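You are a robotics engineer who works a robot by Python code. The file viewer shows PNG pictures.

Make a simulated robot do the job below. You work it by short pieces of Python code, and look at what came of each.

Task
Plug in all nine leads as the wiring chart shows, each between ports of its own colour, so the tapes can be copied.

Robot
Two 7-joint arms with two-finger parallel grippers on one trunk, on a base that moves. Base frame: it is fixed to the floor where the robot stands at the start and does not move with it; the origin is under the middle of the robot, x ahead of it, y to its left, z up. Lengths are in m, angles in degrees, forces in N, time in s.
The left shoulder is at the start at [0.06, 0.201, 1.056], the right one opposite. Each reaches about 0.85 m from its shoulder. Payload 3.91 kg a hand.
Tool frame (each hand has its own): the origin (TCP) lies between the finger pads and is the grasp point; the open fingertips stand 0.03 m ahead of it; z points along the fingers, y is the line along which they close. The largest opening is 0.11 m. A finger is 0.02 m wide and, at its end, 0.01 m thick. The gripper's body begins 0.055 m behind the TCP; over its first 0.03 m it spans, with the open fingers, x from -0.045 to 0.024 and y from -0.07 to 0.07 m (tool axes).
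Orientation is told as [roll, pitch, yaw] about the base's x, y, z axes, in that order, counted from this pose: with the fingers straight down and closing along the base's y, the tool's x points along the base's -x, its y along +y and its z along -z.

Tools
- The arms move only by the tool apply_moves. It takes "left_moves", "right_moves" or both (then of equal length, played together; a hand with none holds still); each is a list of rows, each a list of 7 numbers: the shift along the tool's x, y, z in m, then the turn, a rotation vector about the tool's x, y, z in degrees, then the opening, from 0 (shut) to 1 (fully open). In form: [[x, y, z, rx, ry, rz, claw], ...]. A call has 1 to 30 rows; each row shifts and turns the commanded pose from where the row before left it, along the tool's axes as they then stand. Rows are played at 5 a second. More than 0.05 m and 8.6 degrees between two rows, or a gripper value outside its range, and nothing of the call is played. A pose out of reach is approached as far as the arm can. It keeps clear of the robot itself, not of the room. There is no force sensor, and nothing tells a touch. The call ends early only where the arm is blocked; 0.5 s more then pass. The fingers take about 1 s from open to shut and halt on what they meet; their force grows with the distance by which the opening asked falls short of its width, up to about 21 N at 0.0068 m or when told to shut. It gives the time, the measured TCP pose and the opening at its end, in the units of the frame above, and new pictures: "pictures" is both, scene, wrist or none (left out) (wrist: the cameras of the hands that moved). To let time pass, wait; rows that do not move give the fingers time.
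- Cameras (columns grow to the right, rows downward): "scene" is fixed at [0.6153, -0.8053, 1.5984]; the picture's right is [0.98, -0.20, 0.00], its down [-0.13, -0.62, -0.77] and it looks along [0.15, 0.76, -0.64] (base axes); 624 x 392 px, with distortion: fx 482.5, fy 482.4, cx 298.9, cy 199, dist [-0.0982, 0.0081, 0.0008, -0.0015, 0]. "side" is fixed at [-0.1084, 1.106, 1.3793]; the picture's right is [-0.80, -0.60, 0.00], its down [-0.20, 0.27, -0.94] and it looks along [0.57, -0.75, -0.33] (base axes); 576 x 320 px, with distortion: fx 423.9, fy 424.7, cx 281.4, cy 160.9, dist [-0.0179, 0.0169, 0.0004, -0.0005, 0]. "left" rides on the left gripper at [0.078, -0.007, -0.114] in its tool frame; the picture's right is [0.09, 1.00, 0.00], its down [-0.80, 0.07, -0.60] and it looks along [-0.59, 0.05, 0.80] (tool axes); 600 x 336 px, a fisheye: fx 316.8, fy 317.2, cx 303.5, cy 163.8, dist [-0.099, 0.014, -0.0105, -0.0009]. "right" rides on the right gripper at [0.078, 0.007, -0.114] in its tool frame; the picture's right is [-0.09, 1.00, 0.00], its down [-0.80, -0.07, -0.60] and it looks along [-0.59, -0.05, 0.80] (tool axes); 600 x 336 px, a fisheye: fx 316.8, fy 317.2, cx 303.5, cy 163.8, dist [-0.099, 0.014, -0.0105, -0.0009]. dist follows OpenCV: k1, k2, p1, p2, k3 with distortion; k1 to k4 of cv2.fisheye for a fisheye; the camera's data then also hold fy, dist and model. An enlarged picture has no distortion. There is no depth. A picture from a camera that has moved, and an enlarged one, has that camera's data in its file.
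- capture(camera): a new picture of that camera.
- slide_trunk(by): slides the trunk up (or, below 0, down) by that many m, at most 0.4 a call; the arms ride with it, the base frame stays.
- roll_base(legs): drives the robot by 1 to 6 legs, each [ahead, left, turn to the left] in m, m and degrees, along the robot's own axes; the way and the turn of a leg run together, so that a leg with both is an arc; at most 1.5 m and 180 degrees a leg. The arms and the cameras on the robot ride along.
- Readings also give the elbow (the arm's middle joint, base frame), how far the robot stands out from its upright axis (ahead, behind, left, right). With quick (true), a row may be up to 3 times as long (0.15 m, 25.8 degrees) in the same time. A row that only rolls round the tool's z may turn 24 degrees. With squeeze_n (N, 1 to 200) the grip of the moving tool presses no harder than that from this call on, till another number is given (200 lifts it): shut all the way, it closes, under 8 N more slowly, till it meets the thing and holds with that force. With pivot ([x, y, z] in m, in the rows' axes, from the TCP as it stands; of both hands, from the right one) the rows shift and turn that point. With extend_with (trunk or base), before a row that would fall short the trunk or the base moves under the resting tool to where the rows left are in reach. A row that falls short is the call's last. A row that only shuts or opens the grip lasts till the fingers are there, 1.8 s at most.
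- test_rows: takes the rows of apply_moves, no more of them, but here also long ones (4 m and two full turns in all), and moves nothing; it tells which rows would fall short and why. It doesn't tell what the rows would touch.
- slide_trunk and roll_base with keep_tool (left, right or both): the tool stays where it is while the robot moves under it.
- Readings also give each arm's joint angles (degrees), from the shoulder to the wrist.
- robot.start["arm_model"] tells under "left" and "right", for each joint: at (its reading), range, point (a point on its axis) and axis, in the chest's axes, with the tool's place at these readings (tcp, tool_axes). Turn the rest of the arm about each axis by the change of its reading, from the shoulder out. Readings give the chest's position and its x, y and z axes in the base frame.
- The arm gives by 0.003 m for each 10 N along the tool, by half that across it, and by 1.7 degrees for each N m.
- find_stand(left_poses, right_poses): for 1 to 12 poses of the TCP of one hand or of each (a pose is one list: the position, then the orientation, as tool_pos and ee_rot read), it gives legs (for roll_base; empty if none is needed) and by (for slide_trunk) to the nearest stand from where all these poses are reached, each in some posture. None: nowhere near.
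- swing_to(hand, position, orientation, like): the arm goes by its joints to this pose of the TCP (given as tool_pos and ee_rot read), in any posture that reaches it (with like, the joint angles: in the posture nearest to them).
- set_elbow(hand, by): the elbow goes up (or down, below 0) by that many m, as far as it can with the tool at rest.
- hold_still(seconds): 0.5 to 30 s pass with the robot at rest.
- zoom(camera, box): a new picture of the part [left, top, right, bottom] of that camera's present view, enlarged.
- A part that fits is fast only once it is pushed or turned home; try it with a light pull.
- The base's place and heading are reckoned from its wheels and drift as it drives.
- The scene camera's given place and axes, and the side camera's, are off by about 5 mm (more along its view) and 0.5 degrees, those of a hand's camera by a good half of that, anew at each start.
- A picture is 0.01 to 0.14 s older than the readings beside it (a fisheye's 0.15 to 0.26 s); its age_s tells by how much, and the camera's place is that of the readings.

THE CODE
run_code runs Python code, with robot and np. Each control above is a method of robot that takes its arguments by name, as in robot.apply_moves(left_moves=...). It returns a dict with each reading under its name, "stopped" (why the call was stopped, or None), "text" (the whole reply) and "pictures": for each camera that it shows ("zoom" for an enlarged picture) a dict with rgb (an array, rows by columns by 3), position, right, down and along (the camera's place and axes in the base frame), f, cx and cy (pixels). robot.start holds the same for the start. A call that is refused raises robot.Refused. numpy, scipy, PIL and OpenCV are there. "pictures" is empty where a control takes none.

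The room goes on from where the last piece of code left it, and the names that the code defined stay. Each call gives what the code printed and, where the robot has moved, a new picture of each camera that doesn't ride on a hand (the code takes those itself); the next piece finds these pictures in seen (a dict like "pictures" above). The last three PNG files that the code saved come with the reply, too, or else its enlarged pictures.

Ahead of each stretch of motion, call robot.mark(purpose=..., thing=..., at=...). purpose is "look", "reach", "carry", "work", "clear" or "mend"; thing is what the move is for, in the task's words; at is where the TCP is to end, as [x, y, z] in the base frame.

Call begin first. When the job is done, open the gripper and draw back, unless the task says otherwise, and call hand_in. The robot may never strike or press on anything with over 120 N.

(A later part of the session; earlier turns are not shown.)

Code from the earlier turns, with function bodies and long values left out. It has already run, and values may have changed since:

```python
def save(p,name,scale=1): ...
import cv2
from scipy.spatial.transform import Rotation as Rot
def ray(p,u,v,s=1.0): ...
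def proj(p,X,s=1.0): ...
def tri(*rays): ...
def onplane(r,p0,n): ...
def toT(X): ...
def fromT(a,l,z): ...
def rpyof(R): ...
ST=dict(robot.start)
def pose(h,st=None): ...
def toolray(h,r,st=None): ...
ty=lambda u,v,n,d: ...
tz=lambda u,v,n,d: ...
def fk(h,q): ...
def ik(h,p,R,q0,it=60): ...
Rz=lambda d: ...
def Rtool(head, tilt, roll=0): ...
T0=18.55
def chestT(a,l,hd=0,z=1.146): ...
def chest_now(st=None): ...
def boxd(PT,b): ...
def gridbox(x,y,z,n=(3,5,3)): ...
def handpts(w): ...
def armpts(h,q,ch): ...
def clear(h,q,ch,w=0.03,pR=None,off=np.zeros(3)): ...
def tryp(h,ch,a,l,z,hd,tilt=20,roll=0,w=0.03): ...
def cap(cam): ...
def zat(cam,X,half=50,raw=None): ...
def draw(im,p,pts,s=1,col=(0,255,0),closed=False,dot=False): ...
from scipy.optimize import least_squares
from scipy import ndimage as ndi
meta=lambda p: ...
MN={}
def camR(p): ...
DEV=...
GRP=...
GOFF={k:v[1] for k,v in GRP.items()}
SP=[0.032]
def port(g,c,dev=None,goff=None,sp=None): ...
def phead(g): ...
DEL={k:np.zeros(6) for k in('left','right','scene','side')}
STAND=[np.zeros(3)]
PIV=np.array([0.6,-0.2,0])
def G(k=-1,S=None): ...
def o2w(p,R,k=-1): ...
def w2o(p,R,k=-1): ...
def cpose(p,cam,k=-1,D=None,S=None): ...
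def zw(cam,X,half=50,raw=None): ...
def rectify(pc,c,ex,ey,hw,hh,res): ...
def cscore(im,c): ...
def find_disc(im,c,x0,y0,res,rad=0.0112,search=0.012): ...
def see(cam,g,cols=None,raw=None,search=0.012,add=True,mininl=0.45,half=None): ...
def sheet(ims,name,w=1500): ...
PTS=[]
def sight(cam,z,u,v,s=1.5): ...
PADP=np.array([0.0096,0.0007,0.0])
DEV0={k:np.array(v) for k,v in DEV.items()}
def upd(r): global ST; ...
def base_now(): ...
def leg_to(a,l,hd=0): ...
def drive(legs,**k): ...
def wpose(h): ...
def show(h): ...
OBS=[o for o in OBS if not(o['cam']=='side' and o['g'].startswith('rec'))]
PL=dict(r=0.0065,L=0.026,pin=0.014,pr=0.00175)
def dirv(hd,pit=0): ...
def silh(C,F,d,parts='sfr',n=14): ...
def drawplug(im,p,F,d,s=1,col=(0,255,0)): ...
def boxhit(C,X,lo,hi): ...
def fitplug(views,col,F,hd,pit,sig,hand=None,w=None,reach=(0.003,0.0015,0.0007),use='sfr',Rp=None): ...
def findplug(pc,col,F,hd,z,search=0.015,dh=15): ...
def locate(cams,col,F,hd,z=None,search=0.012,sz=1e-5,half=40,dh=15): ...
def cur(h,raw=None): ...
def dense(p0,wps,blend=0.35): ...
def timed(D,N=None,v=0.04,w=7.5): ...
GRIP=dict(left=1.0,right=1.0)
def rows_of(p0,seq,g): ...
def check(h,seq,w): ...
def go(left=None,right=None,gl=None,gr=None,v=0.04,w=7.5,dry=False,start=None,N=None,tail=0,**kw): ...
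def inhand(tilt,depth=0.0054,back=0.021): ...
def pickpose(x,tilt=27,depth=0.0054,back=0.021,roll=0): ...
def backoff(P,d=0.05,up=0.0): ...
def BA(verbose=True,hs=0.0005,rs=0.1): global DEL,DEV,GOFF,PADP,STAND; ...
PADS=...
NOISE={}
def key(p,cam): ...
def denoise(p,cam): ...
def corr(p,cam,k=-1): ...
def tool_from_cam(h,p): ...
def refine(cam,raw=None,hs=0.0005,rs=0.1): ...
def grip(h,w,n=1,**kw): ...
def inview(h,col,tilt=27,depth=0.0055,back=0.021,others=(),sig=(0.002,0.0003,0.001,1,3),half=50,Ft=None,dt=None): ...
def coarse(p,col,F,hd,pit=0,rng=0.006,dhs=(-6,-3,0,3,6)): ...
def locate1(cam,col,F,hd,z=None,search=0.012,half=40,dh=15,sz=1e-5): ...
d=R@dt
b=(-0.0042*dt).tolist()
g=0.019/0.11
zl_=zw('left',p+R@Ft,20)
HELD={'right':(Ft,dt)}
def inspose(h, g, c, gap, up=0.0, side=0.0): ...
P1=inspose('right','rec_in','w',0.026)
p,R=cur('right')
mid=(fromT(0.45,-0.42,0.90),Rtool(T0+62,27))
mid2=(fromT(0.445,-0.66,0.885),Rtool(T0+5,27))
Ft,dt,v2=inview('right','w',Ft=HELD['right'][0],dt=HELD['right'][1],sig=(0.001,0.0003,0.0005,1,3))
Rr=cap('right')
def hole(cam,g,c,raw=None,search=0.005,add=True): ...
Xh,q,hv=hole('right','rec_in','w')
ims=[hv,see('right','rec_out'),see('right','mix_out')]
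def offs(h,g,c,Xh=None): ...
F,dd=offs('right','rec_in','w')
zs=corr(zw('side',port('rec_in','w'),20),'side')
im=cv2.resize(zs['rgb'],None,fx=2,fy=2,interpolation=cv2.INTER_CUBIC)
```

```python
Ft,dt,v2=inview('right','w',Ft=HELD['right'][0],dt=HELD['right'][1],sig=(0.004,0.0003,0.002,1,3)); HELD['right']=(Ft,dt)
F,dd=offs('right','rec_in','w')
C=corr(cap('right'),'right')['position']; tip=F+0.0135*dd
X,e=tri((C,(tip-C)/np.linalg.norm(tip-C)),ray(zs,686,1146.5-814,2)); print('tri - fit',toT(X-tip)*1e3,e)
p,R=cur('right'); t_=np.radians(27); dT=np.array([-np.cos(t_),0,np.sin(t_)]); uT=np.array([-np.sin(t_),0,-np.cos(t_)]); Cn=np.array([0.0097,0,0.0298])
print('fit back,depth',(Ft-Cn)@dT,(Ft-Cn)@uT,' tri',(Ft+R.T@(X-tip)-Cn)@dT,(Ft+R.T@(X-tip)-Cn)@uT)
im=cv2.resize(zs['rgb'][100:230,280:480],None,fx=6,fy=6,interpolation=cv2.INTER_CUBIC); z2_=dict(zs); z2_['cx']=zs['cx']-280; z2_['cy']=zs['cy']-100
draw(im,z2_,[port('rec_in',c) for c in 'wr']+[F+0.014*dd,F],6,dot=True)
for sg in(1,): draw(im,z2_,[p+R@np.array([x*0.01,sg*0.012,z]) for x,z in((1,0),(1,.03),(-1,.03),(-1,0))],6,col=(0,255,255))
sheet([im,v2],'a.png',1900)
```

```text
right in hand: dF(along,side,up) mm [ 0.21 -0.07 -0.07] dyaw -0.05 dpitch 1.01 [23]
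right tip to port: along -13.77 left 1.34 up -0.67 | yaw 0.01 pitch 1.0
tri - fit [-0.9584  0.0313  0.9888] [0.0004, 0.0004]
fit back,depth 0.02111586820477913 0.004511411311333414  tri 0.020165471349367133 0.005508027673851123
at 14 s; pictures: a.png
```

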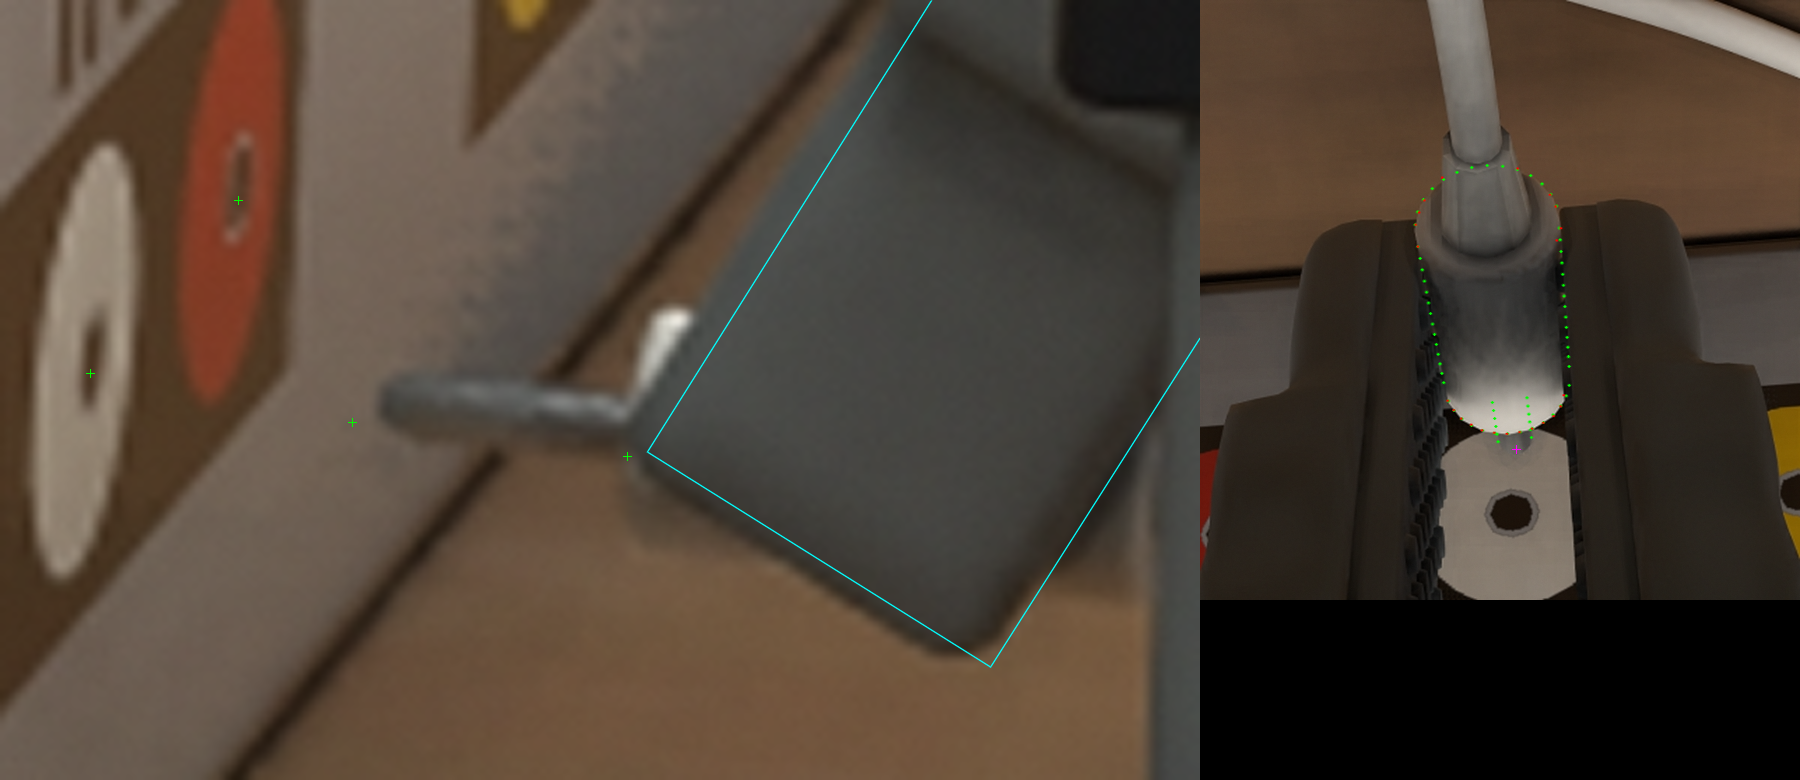

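```python
Ft=Cn+0.0207*dT+0.0049*uT; dt=Rot.from_rotvec(np.cross(dT,uT)*np.radians(0.7)).apply(dT); HELD['right']=(Ft,dt); print((R@dt)[2])
P2=inspose('right','rec_in','w',0.016)
robot.mark(purpose='carry',thing='white lead to recorder IN',at=P2[0].round(3).tolist())
r=go(right=[P2],N=2)
Xh,q,hv=hole('right','rec_in','w'); ims=[hv,see('right','rec_out'),see('right','mix_out')]; refine('right')
F,dd=offs('right','rec_in','w')
def sideview(g,c,h,half=20,cam='side',k=6):
    zs=corr(zw(cam,port(g,c),half),cam); u,v=proj(zs,port(g,c))[0].astype(int); u0,v0=max(u-50,0),max(v-50,0)
    im=cv2.resize(zs['rgb'][v0:v0+100,u0:u0+150],None,fx=k,fy=k,interpolation=cv2.INTER_CUBIC); z2_=dict(zs); z2_['cx']=zs['cx']-u0; z2_['cy']=zs['cy']-v0
    p,R=cur(h); Ft,dt=HELD[h]; draw(im,z2_,[port(g,c),p+R@(Ft+0.014*dt),p+R@Ft],k,dot=True); return im
sheet([hv,sideview('rec_in','w','right')],'a.png',1700)
```

```text
0.02047835718980796
right rows 2 ik 0.0 q [-5, 34, -25, 118, -16, 0, 3] arm 0.048 mon hand 0.026 mon
right err mm [-0.4 -1.3 -0.4] deg [ 0.11 -0.07 -0.08]
right T [ 0.4907 -0.6782  0.8608] rpy [  0.1 -26.4  14.9] w 0.0107 q [-4.9, 33.5, -25.1, 118.1, -16.0, -0.4, 2.9] chest z 1.0556 t 15.2
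right rec_in w hole off right,up mm 1.56 1.52 r 2.27 q 0.88
right rec_out [('y', 0.67, 1.42, 11.04, 1.0), ('w', 0.49, 1.4, 11.04, 1.0), ('r', 0.37, 1.36, 11.07, 1.0)]
right mix_out [('y', 3.93, 1.37, 10.98, 1.0), ('w', 3.46, 1.33, 10.99, 1.0), ('r', 3.35, 1.34, 11.07, 0.92)]
refine right [-1.8   0.66 -0.29] [0.01 0.1  0.16] res 0.19
right tip to port: along -2.6 left 0.07 up -0.06 | yaw 0.14 pitch 0.05
at 15 s; pictures: scene, side, a.png
```

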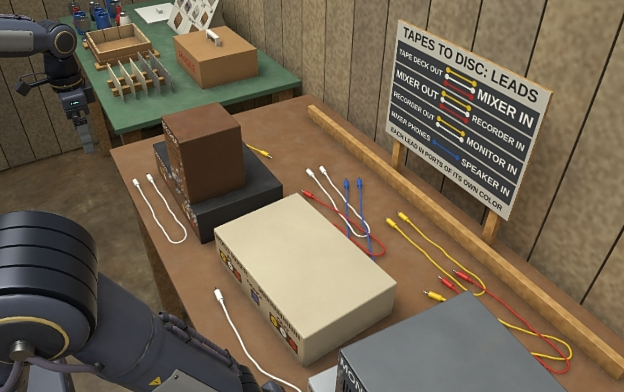

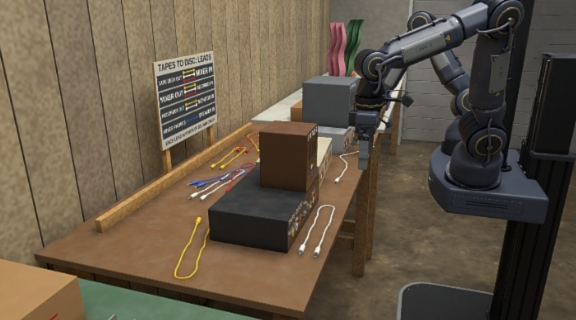

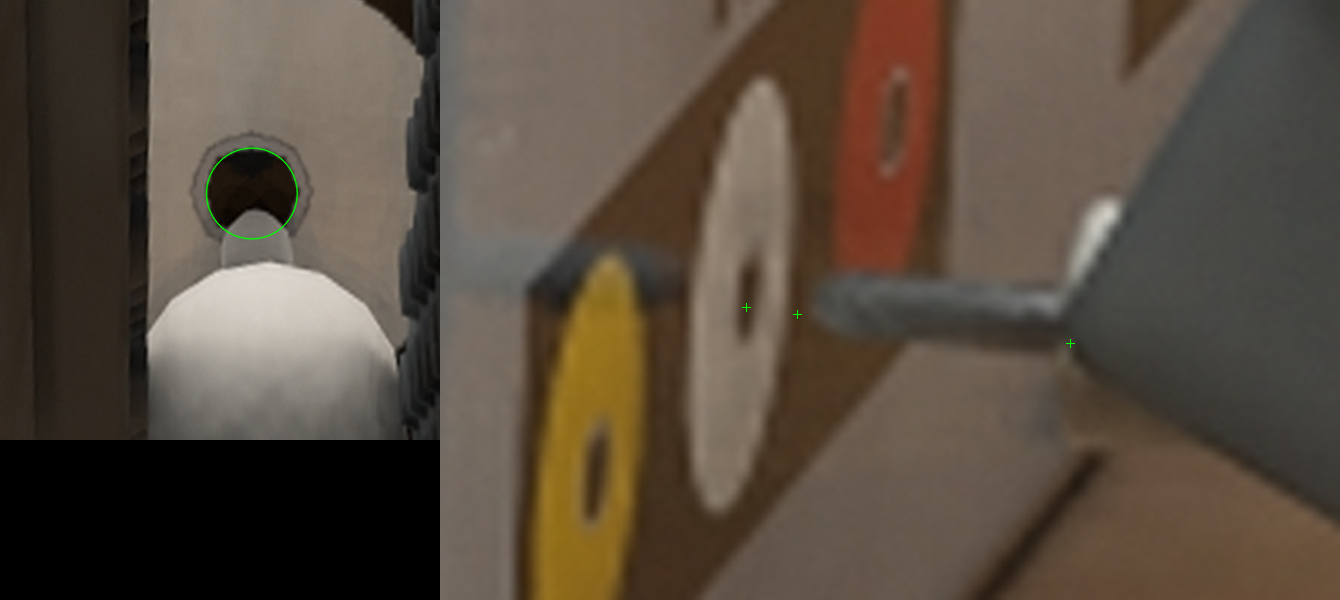

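```python
def rel(h,dw,n=2,g=None,**kw):
    p,R=cur(h); d=R.T@np.array(dw)/n; g=GRIP[h] if g is None else g/0.11; GRIP[h]=g
    return upd(robot.apply_moves(**{h+'_moves':[[*map(float,d),0,0,0,float(g)]]*n},**kw))
dI=dirv(phead('rec_in'))
robot.mark(purpose='work',thing='white lead into recorder IN',at=(P2[0]+0.016*dI).round(3).tolist())
r=rel('right',0.012*dI,3); show('right')
ims=[see('right','rec_out',add=True),see('right','mix_out')]; refine('right',hs=0.001)
F,dd=offs('right','rec_in','w')
Ft2,dt2,v2=inview('right','w',Ft=HELD['right'][0],dt=HELD['right'][1],sig=(0.001,0.0003,0.0005,1,3))
sheet([v2,sideview('rec_in','w','right')],'a.png',1700)
```

```text
right T [ 0.5023 -0.6779  0.8607] rpy [  0.2 -26.1  15.1] w 0.0107 q [-3.9, 34.3, -23.7, 115.6, -15.9, 1.4, 2.9] chest z 1.0556 t 16.0
right rec_out [('y', -0.75, 2.23, 10.91, 1.0), ('w', -1.38, 2.17, 10.89, 1.0), ('r', -1.97, 2.14, 10.91, 1.0)]
right mix_out [('y', 4.79, 2.33, 10.92, 1.0), ('w', 4.25, 2.27, 10.95, 1.0), ('r', 3.95, 2.28, 10.92, 0.98)]
refine right [-3.35  0.63 -0.41] [-0.1   0.03  0.02] res 0.11
right tip to port: along 6.18 left 0.05 up -0.22 | yaw 0.27 pitch -0.24
right in hand: dF(along,side,up) mm [-0.22 -0.16  0.12] dyaw 0.05 dpitch 2.41 [22]
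at 16 s; pictures: scene, side, a.png
```

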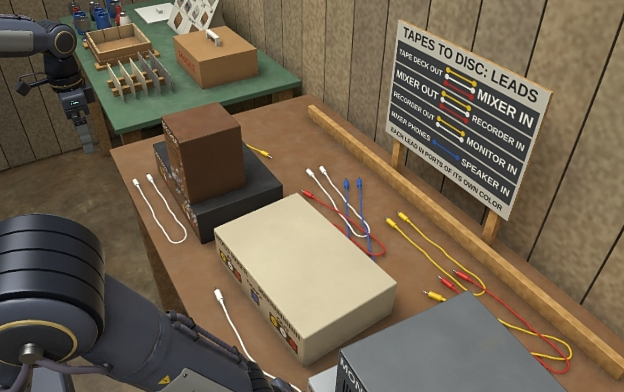

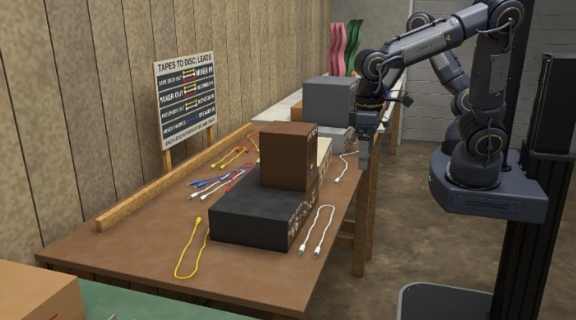

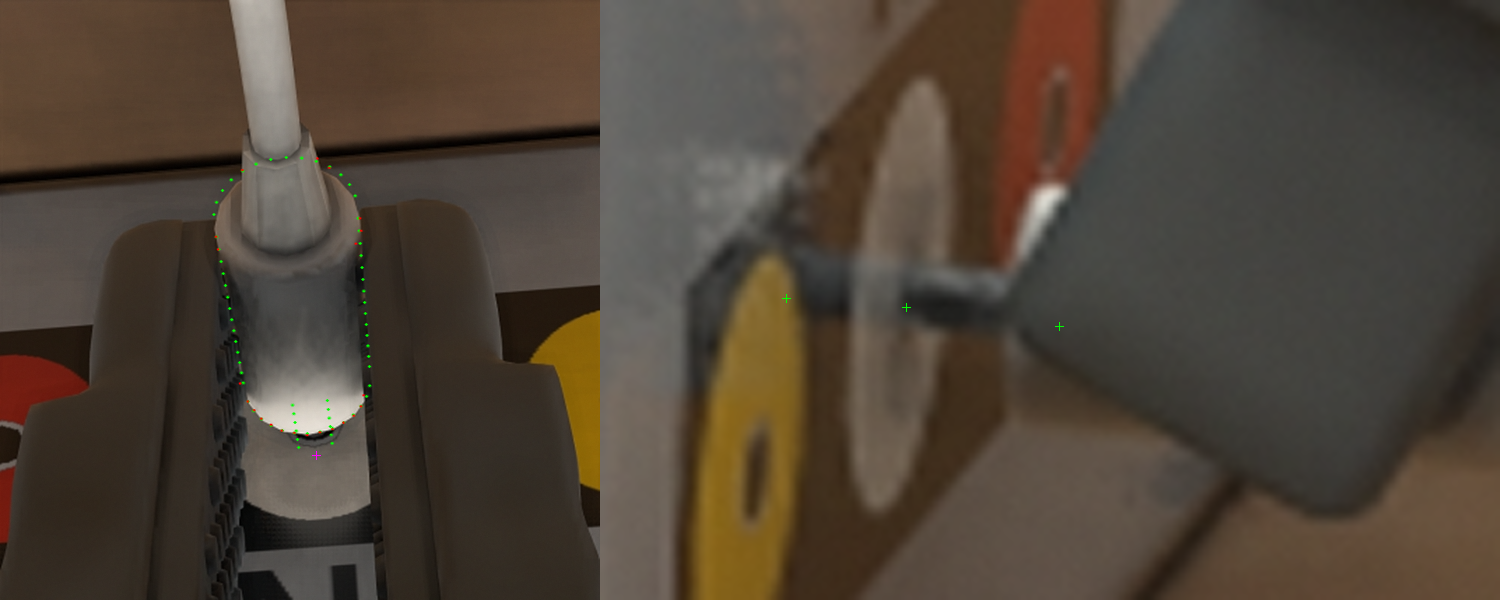

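```python
c=cap('right'); print(c['age_s'],c['position'],OBS[-1]['m']['position'],OBS[-1]['m']['age_s'])
NOISE.pop(key(c,'right'),None)
_=see('right','rec_out',add=False); _=see('right','mix_out',add=False)
r=upd(robot.hold_still(seconds=0.5)); c=cap('right'); print(c['age_s'],c['position'],ST['time_s'])
_=see('right','rec_out',add=False); v=see('right','mix_out',add=False)
save(v,'a.png')
```

```text
0.171 [ 0.5728 -0.5047  0.9293] [ 0.5728 -0.5047  0.9293] 0.171
right rec_out [('y', -0.74, 2.23, 10.91, 1.0), ('w', -1.38, 2.17, 10.9, 1.0), ('r', -1.95, 2.11, 10.92, 1.0)]
right mix_out [('y', 4.79, 2.33, 10.92, 1.0), ('w', 4.25, 2.27, 10.95, 1.0), ('r', 3.91, 2.26, 10.94, 0.96)]
0.182 [ 0.5728 -0.5047  0.9293] 16.5
right rec_out [('y', 0.87, 0.95, 11.08, 1.0), ('w', 0.72, 0.89, 11.05, 1.0), ('r', 0.59, 0.86, 11.09, 1.0)]
right mix_out [('y', 2.39, 1.38, 11.04, 1.0), ('w', 2.18, 1.31, 11.06, 1.0), ('r', 2.22, 1.34, 11.09, 0.92)]
at 17 s; pictures: scene, side, a.png
```

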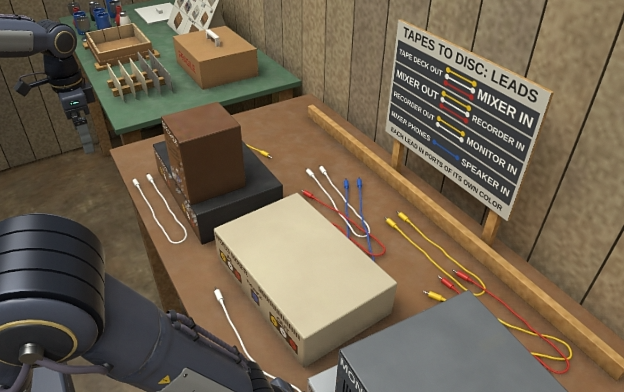

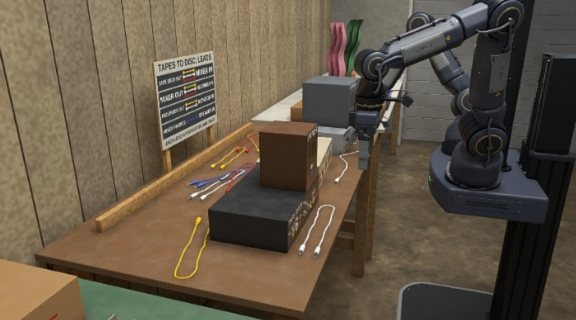

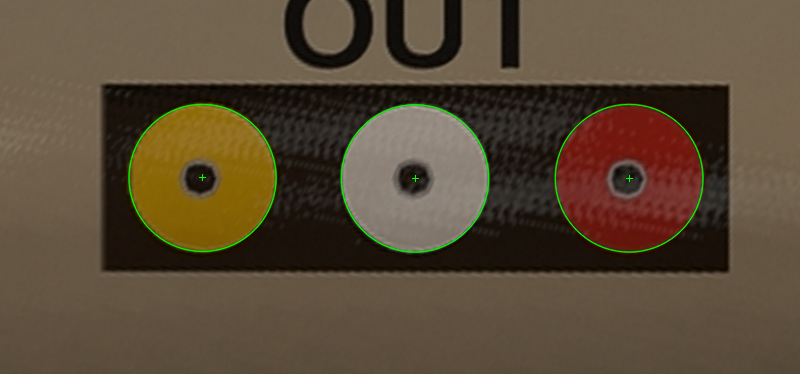

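```python
k0=key(cap('right'),'right'); OBS[:]=[o for o in OBS if o['pic']!=k0]
seenp=[]; [seenp.append(o['pic']) for o in OBS if o['cam'] in('left','right') and o['pic'] not in seenp]
print(seenp)
STALE={seenp[i] for i in (2,3,4,7,8)}
src=None
def BA(verbose=True,hs=0.0006,rs=0.1):
    global DEV,GOFF,DEL,STAND,PADP
    dk=list(DEV); gk=[g for g in GRP if GRP[g][1]!=0]; ck=list(DEL); allo=OBS+sum(PTS,[])
    pics=sorted({o['pic'] for o in allo if o['cam'] in('left','right')}); pi={p:i for i,p in enumerate(pics)}; sw=np.array([4. if p in STALE else 1. for p in pics])[:,None]
    def rr(o):
        t,R=cpose(o['m'],o['cam'],o['k']); d=R@np.r_[o['xy'],1]; return t,d/np.linalg.norm(d)
    P0=[tri(*[rr(o) for o in s])[0] for s in PTS]
    x0=np.r_[np.ravel([DEV[k] for k in dk]),[GOFF[g] for g in gk],SP[0],np.ravel([DEL[k] for k in ck]),np.ravel(STAND[1:]),PADP,np.ravel(P0),np.ravel([NOISE.get(p,np.zeros(6)) for p in pics])]
    CR=np.array([camR(o['m']) for o in allo]); CT=np.array([o['m']['position'] for o in allo]); XY=np.array([o['xy'] for o in allo])
    ci=np.array([ck.index(o['cam']) for o in allo]); si=np.array([o['k'] if o['cam'] in('left','right') else 0 for o in allo]); pj=np.array([pi.get(o['pic'],len(pics)) for o in allo])
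    sig=np.array([(0.0005 if o['cam'] in('left','right') else 0.0005)/(o.get('q',0.5)**1.5)*(2 if o['cam']=='side' else 1) for o in allo])
    pti=np.array([i for i,s in enumerate(PTS) for _ in s],int); pk=sorted({(o['g'],o['c']) for o in OBS}); oi=np.array([pk.index((o['g'],o['c'])) for o in OBS])
    PJ=np.array([ck.index(p[0]) for p in PADS]); PM=np.array([MN[p[0]][1] for p in PADS]); PT_=np.array([MN[p[0]][0] for p in PADS]); PA=np.array([p[1:4] for p in PADS],float); PXY=np.array([p[4] for p in PADS])
    def un(x):
        dev={k:x[4*j:4*j+4] for j,k in enumerate(dk)}; i=4*len(dk)
        go={g:0. for g in GRP}; go.update({g:x[i+j] for j,g in enumerate(gk)}); i+=len(gk); sp=x[i]; i+=1
        D=x[i:i+24].reshape(4,6); i+=24; n=len(STAND)-1; S=np.vstack([np.zeros(3),x[i:i+3*n].reshape(n,3)]); i+=3*n
        pp=x[i:i+3]; i+=3; P=x[i:i+3*len(PTS)].reshape(-1,3); i+=3*len(PTS); N=np.vstack([x[i:].reshape(-1,6),np.zeros(6)])
        return dev,go,sp,D,S,pp,P,N
    def f(x,full=False):
        dev,go,sp,D,S,pp,P,N=un(x)
        X=np.vstack([np.array([port(g,c,dev,go,sp) for g,c in pk])[oi],P[pti]])
        RD=Rot.from_rotvec(D[:,3:]).as_matrix(); GR=Rot.from_rotvec(S*[0,0,1]).as_matrix(); GT=PIV-GR@PIV+S*[1,1,0]
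        Xo=np.einsum('nji,nj->ni',GR[si],X-GT[si])-CT-N[pj,:3]; Xo=Xo-np.cross(N[pj,3:],Xo)
        c=np.einsum('nji,nj->ni',RD[ci],np.einsum('nji,nj->ni',CR,Xo)-D[ci,:3])
        e=c[:,:2]/c[:,2:]-XY
        if full: return e*c[:,2:]
        r=[(e/sig[:,None]).ravel(),(N[:-1,:3]/sw).ravel()/hs,(N[:-1,3:]/sw**0.7).ravel()/np.radians(rs)]
        Q=np.c_[PA[:,2]*pp[0],PA[:,0]*(PA[:,1]/2+pp[1]),np.full(len(PA),0.03+pp[2])]-PT_
        cc=np.einsum('nji,nj->ni',RD[PJ],np.einsum('nji,nj->ni',PM,Q)-D[PJ,:3]); r.append((cc[:,:2]/cc[:,2:]-PXY)/0.0015)
        r.append((pp-[0.0097,0.0006,-0.0002])/[0.0004,0.0004,0.0003])
        for j,k in enumerate(ck): r.append(D[j]/(np.r_[[0.003]*3,[0.005]*3] if j<2 else np.r_[0.005,0.005,0.01,[0.009]*3]))
        r.append((np.diff(S,axis=0)/[0.01,0.01,0.015]).ravel())
        for k in dk: r.append((dev[k]-DEV0[k])/[0.02,0.02,0.01,3])
        r.append([(go[g]-GRP[g][1])/0.03 for g in gk]); r.append([(sp-0.032)/0.00005,(dev['deck'][2]-dev['mix'][2])/0.0005,(dev['rec'][2]-dev['mix'][2])/0.0005])
        return np.concatenate([np.ravel(a) for a in r])
    s=least_squares(f,x0,loss='soft_l1',f_scale=2.5,x_scale='jac',max_nfev=20)
    dev,go,sp,D,S,pp,P,N=un(s.x); DEV={k:list(v) for k,v in dev.items()}; GOFF=go; SP[0]=sp; DEL={k:D[j] for j,k in enumerate(ck)}; STAND=list(S); PADP=pp
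    for p in pics: NOISE[p]=N[pi[p]].copy()
    e=f(s.x,True)*1e3
    if verbose:
        print('cost',round(s.cost,1),'n',len(allo),'rms mm',{k:round(float(np.sqrt((e[ci==j]**2).mean())),2) for j,k in enumerate(ck) if (ci==j).any()},'noise',(N[:-1,:3].std(0)*1e3).round(2),np.degrees(N[:-1,3:].std(0)).round(2),'pad',pp*1e3)
        for k in ck: print(k,(DEL[k][:3]*1e3).round(2),np.degrees(DEL[k][3:]).round(2))
        for k in dk: print(k,toT(DEV[k][:3]),round(DEV[k][3]-T0,2))
        print({g:float(round(GOFF[g],4)) for g in gk},'stand',STAND[-1])
    return P,e,N
_=see('right','rec_out'); _=see('right','mix_out'); _=BA()
F,dd=offs('right','rec_in','w')
def rel(h,dw,n=2,g=None,tail=3,**kw):
    p,R=cur(h); d=R.T@np.array(dw)/n; g=GRIP[h] if g is None else g/0.11; GRIP[h]=g
    return upd(robot.apply_moves(**{h+'_moves':[[*map(float,d),0,0,0,float(g)]]*n+[[0.]*6+[float(g)]]*tail},**kw))
r=rel('right',0.0072*dI,3); show('right')
_=see('right','rec_out'); _=see('right','mix_out'); refine('right',hs=0.001)
F,dd=offs('right','rec_in','w')
Ft2,dt2,v2=inview('right','w',Ft=HELD['right'][0],dt=HELD['right'][1],sig=(0.001,0.0003,0.0005,1,1))
sheet([v2,sideview('rec_in','w','right')],'a.png',1700)
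```

```text
[('right', 0, (np.float64(0.3319), np.float64(-0.1677), np.float64(1.2801))), ('left', 0, (np.float64(0.2756), np.float64(0.4444), np.float64(1.1711))), ('right', 1, (np.float64(0.4998), np.float64(-0.4051), np.float64(1.2815))), ('left', 1, (np.float64(0.2461), np.float64(0.1556), np.float64(1.1724))), ('right', 1, (np.float64(0.5703), np.float64(-0.2806), np.float64(0.9294))), ('right', 1, (np.float64(0.5637), np.float64(-0.2644), np.float64(0.8959))), ('left', 1, (np.float64(0.2466), np.float64(0.1554), np.float64(1.1726))), ('right', 1, (np.float64(0.5477), np.float64(-0.5081), np.float64(0.925))), ('right', 1, (np.float64(0.5622), np.float64(-0.5067), np.float64(0.9285)))]
right rec_out [('y', 0.87, 0.95, 11.08, 1.0), ('w', 0.72, 0.89, 11.05, 1.0), ('r', 0.59, 0.81, 11.09, 0.99)]
right mix_out [('y', 2.39, 1.37, 11.04, 1.0), ('w', 2.18, 1.31, 11.05, 1.0), ('r', 2.18, 1.33, 11.08, 0.92)]
cost 19.0 n 103 rms mm {'left': 0.05, 'right': 0.04, 'scene': 0.08, 'side': 0.46} noise [0.69 1.22 0.43] [0.06 0.04 0.05] pad [ 9.5486  0.7915 -0.2142]
left [0.73 1.05 2.16] [0.13 0.04 0.14]
right [-1.53 -1.65 -5.78] [-0.06  0.26  0.09]
scene [-1.31 -0.17 -1.01] [ 0.08 -0.09  0.41]
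side [ 0.1  -1.59  1.22] [0.   0.05 0.24]
deck [ 0.5276 -0.0709  0.8351] -0.08
spk [ 0.5276 -0.0488  0.9303] 0.0
mix [ 0.5483 -0.2739  0.8355] 4.51
rec [ 0.5322 -0.6789  0.8355] -3.51
mon [ 0.5279 -0.7599  0.9292] -3.2
{'deck_in': -0.1805, 'mix_ph': 0.1034, 'mix_out': 0.2065, 'rec_out': 0.1354} stand [ 0.0012 -0.0033  0.0004]
right tip to port: along 9.19 left -0.05 up -0.75 | yaw 0.26 pitch -0.22
right T [ 0.5069 -0.677   0.8605] rpy [  0.2 -25.7  15. ] w 0.0107 q [-4.0, 34.8, -23.5, 114.4, -15.6, 2.6, 3.1] chest z 1.0562 t 17.8
right rec_out [('y', -0.08, -0.07, 11.12, 1.0), ('w', -0.09, -0.08, 11.11, 1.0), ('r', -0.02, -0.1, 11.14, 0.99)]
right mix_out [('y', 0.32, 0.05, 11.05, 1.0), ('w', 0.15, 0.04, 11.07, 1.0), ('r', 0.26, 0.09, 11.07, 0.92)]
refine right [-0.07 -0.16  0.11] [-0.01  0.01  0.04] res 0.09
right tip to port: along 13.21 left 0.08 up -0.8 | yaw 0.05 pitch -0.57
right in hand: dF(along,side,up) mm [-0.42 -0.15  0.19] dyaw -0.1 dpitch 0.9 [24]
at 18 s; pictures: scene, side, a.png
```

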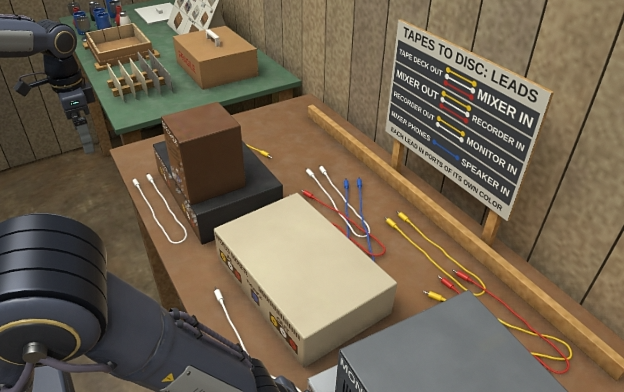

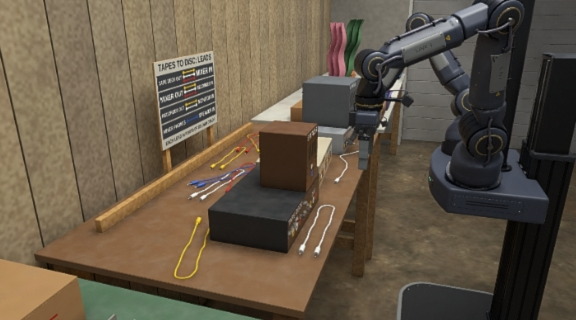

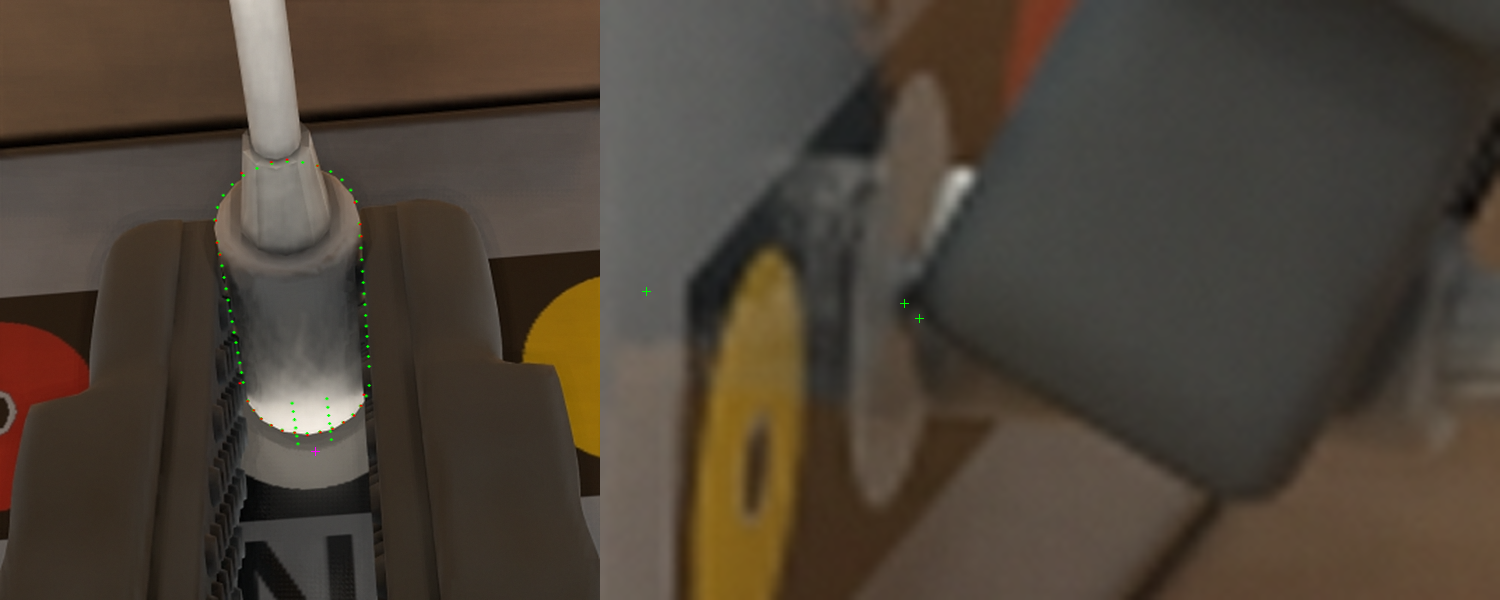

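```python
r=rel('right',0.002*dI,1); show('right')
_=see('right','rec_out'); _=see('right','mix_out'); refine('right',hs=0.001)
F,dd=offs('right','rec_in','w')
Ft2,dt2,v2=inview('right','w',Ft=HELD['right'][0],dt=HELD['right'][1],sig=(0.001,0.0003,0.0005,1,1))
sheet([v2,sideview('rec_in','w','right')],'a.png',1700)
```

```text
right T [ 0.5079 -0.6768  0.8615] rpy [ -0.  -25.6  15. ] w 0.0107 q [-3.8, 35.0, -23.2, 113.9, -15.6, 3.2, 3.1] chest z 1.0562 t 18.7
right rec_out [('y', -0.46, 0.32, 11.07, 1.0), ('w', -0.64, 0.36, 11.04, 1.0), ('r', -0.8, 0.43, 11.07, 1.0)]
right mix_out [('y', 0.08, -0.17, 11.06, 1.0), ('w', -0.0, -0.12, 11.08, 1.0), ('r', 0.17, -0.02, 11.13, 0.98)]
refine right [-0.39 -0.05  0.11] [ 0.03  0.02 -0.07] res 0.1
right tip to port: along 15.5 left 0.06 up -0.84 | yaw 0.08 pitch -0.65
right in hand: dF(along,side,up) mm [-0.46 -0.14  0.19] dyaw -0.05 dpitch 1.04 [25]
at 19 s; pictures: scene, side, a.png
```

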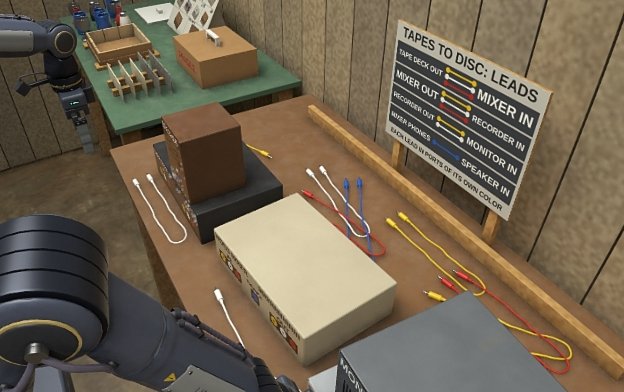

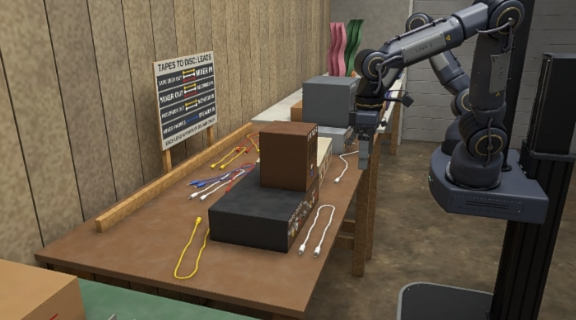

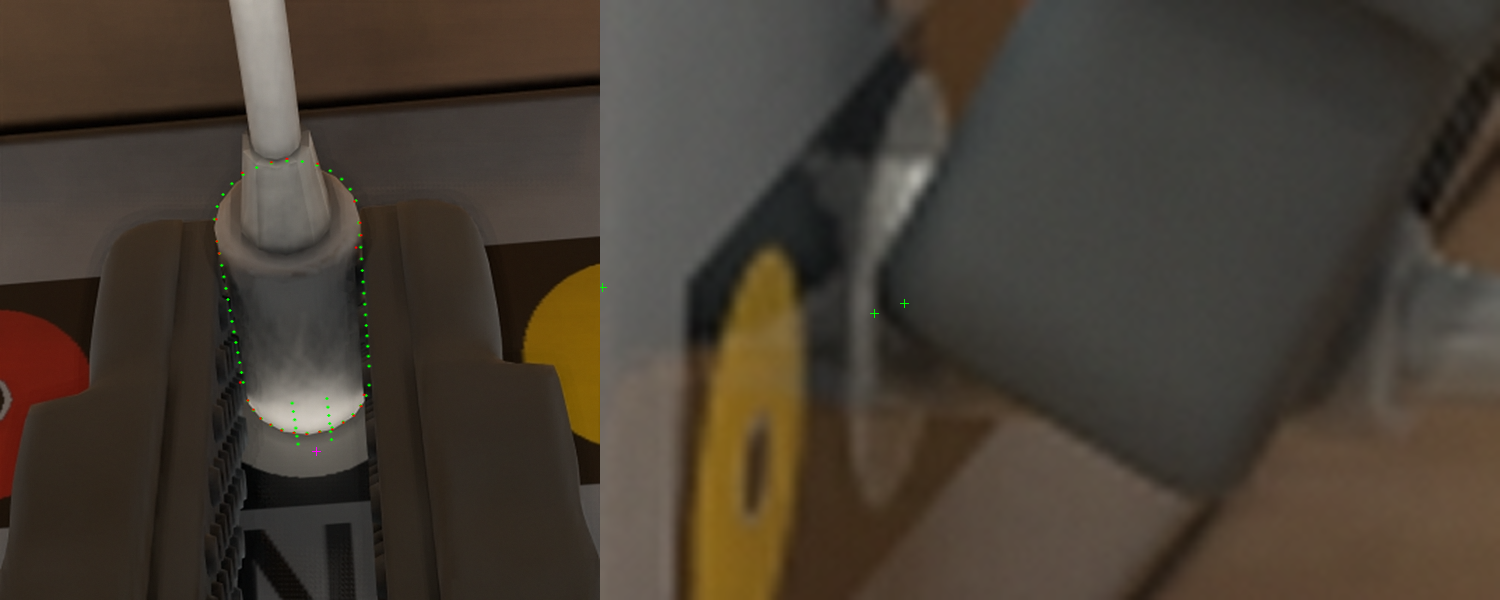

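```python
r=rel('right',0.0015*dI,1); show('right')
_=see('right','rec_out'); _=see('right','mix_out'); refine('right',hs=0.001)
F,dd=offs('right','rec_in','w')
Ft2,dt2,v2=inview('right','w',Ft=HELD['right'][0],dt=HELD['right'][1],sig=(0.001,0.0003,0.0005,1,1))
sheet([v2,sideview('rec_in','w','right')],'a.png',1700)
```

```text
right T [ 0.5079 -0.6768  0.8615] rpy [  0.1 -25.6  14.9] w 0.0107 q [-4.0, 35.1, -23.4, 113.8, -15.6, 3.1, 3.2] chest z 1.0562 t 19.6
right rec_out [('y', -0.43, 0.3, 11.08, 1.0), ('w', -0.6, 0.34, 11.04, 1.0), ('r', -0.77, 0.4, 11.07, 1.0)]
right mix_out [('y', 0.05, -0.19, 11.07, 1.0), ('w', -0.05, -0.13, 11.09, 1.0), ('r', 0.15, -0.03, 11.12, 0.94)]
refine right [-0.36 -0.03  0.12] [ 0.03  0.02 -0.07] res 0.11
right tip to port: along 15.52 left 0.05 up -0.87 | yaw 0.01 pitch -0.63
right in hand: dF(along,side,up) mm [-0.46 -0.14  0.19] dyaw -0.07 dpitch 0.92 [24]
at 20 s; pictures: scene, side, a.png
```

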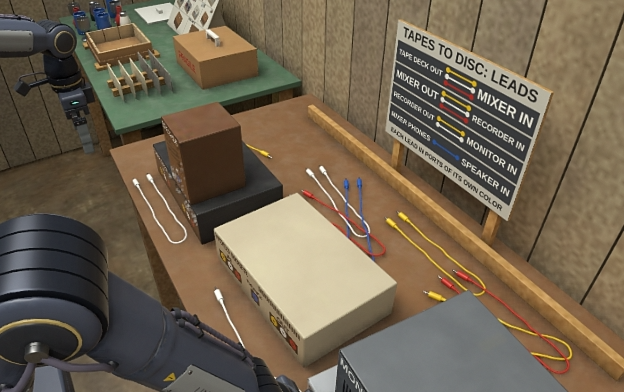

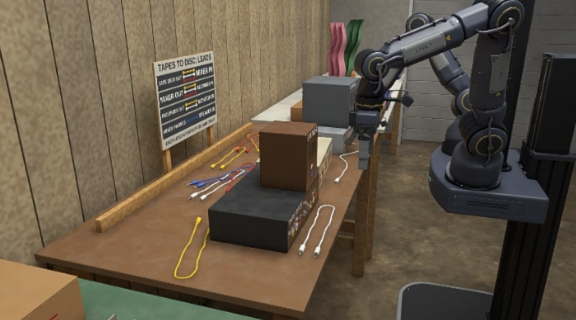

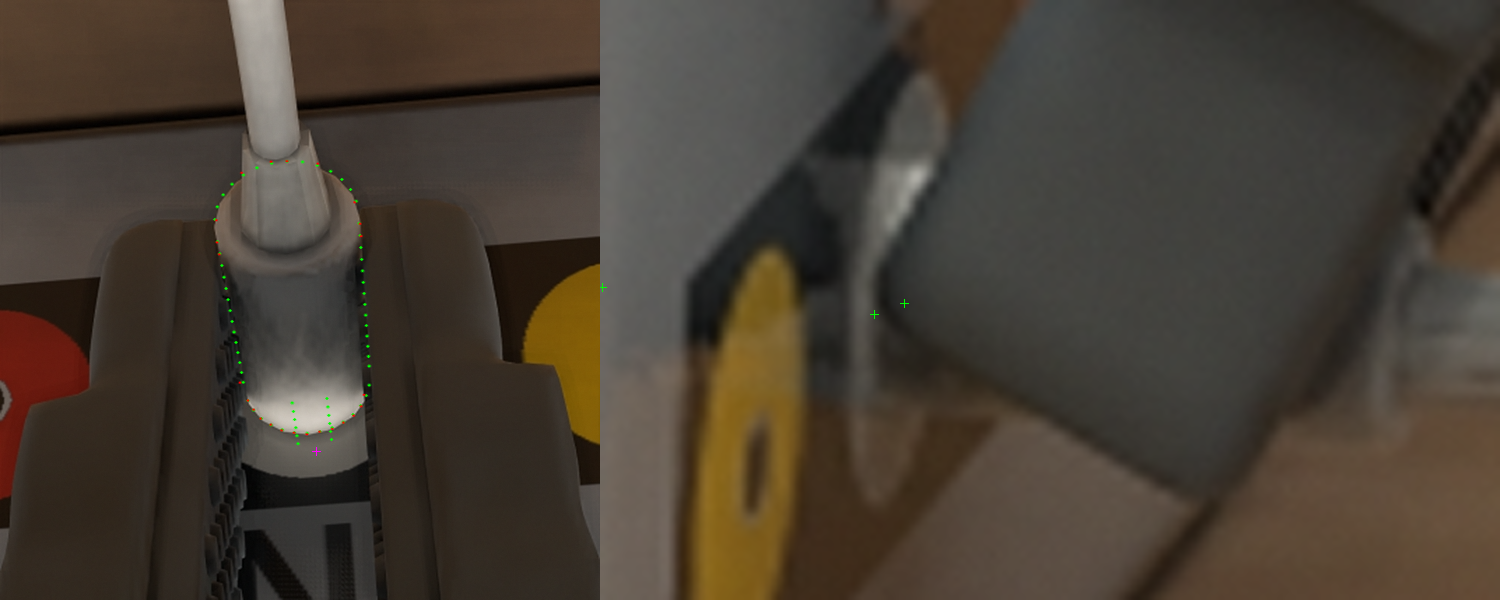

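```python
robot.mark(purpose='work',thing='light pull on the white plug in recorder IN',at=(P2[0]+0.016*dI).round(3).tolist())
r=rel('right',-0.0058*dI,2); show('right')
_=see('right','rec_out'); _=see('right','mix_out'); refine('right',hs=0.001)
F,dd=offs('right','rec_in','w')
Ft2,dt2,v2=inview('right','w',Ft=HELD['right'][0],dt=HELD['right'][1],sig=(0.001,0.0003,0.0005,1,1))
sheet([v2,sideview('rec_in','w','right')],'a.png',1700)
```

```text
right T [ 0.5076 -0.6765  0.861 ] rpy [  0.  -26.4  14.9] w 0.0107 q [-4.6, 35.0, -24.2, 114.8, -15.5, 1.4, 3.3] chest z 1.0555 t 20.7
right rec_out [('y', -0.89, 0.76, 11.07, 1.0), ('w', -1.07, 0.76, 11.04, 1.0), ('r', -1.22, 0.77, 11.06, 1.0)]
right mix_out [('y', -0.28, 0.67, 11.07, 1.0), ('w', -0.38, 0.66, 11.08, 1.0), ('r', -0.21, 0.7, 11.12, 0.93)]
refine right [-0.3  -0.35 -0.42] [-0.03  0.01 -0.07] res 0.1
right tip to port: along 15.55 left 0.08 up -0.72 | yaw -0.08 pitch 0.11
right in hand: dF(along,side,up) mm [-0.38 -0.17  0.14] dyaw -0.08 dpitch 0.9 [26]
at 21 s; pictures: scene, side, a.png
```

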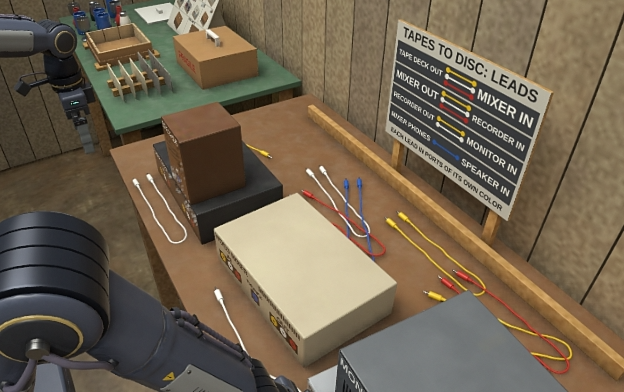

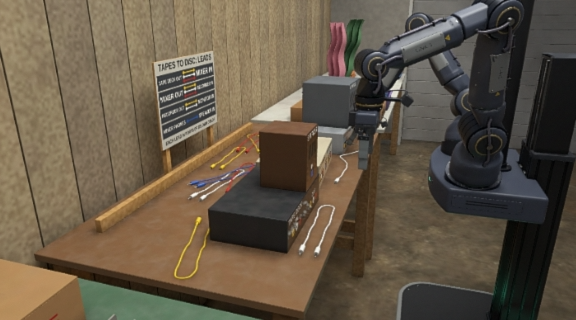

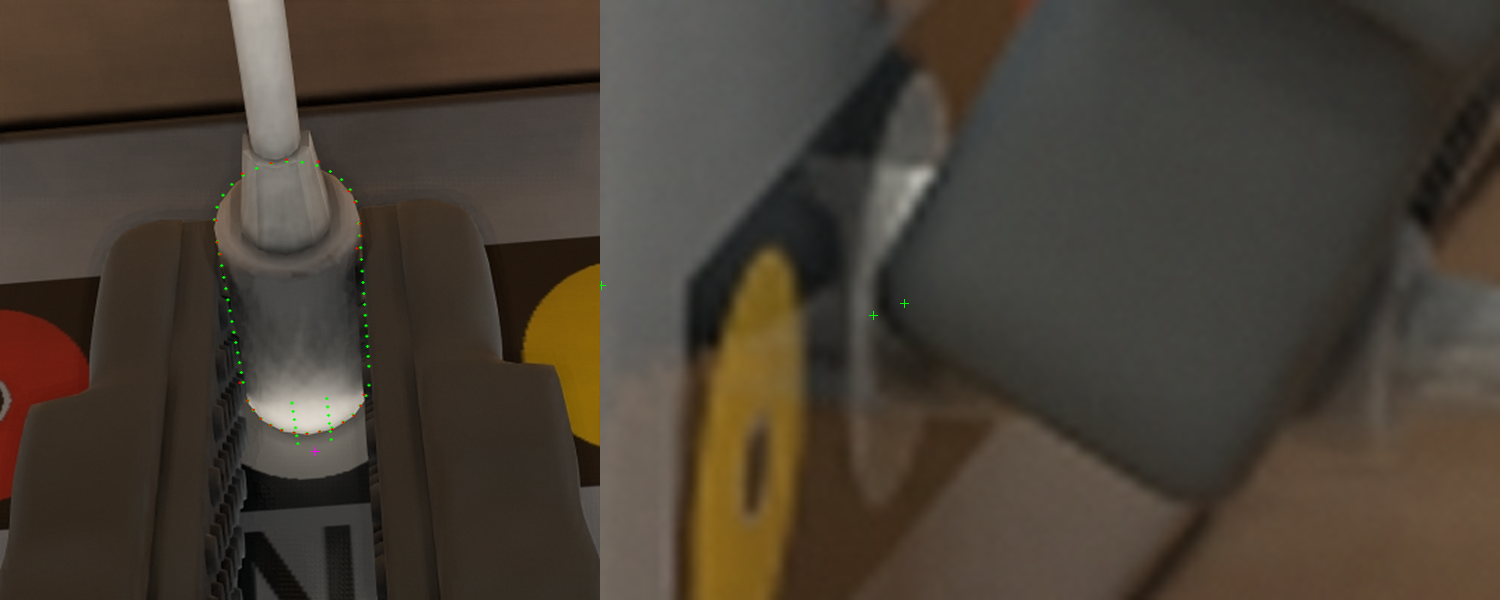

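```python
p,R=cur('right'); Ftrue=R.T@(port('rec_in','w')+0.0002*dI-p); dtrue=R.T@dI
print('true back,depth',(Ftrue-Cn)@dT,(Ftrue-Cn)@uT,'side',Ftrue[1],'pitch',np.degrees(dtrue@uT))
vs=[]
for r_,L_ in((0.0060,0.025),(0.0061,0.025),(0.0062,0.025),(0.0061,0.0245),(0.0061,0.0255)):
    PL.update(r=r_,L=L_); print(r_,L_,end=' '); vs.append(inview('right','w',Ft=Ftrue,dt=dtrue,sig=(0.005,0.0005,0.003,1,3),half=45)[2])
sheet(vs[:3],'a.png',1900)
```

```text
true back,depth 0.01934016572306581 0.0056375299169113295 side -9.785256023767121e-05 pitch 0.5874327387616107
0.006 0.025 right in hand: dF(along,side,up) mm [ 2.85 -0.25 -1.39] dyaw 0.36 dpitch 1.24 [26]
0.0061 0.025 right in hand: dF(along,side,up) mm [ 0.92 -0.15 -0.44] dyaw -0.16 dpitch 0.64 [24]
0.0062 0.025 right in hand: dF(along,side,up) mm [ 1.23 -0.09 -0.77] dyaw -0.14 dpitch 0.21 [20]
0.0061 0.0245 right in hand: dF(along,side,up) mm [-1.09  0.02  0.76] dyaw 0.01 dpitch 1.72 [21]
0.0061 0.0255 right in hand: dF(along,side,up) mm [-0.39 -0.03  0.32] dyaw -0.2 dpitch 1.02 [23]
at 21 s; pictures: a.png
```

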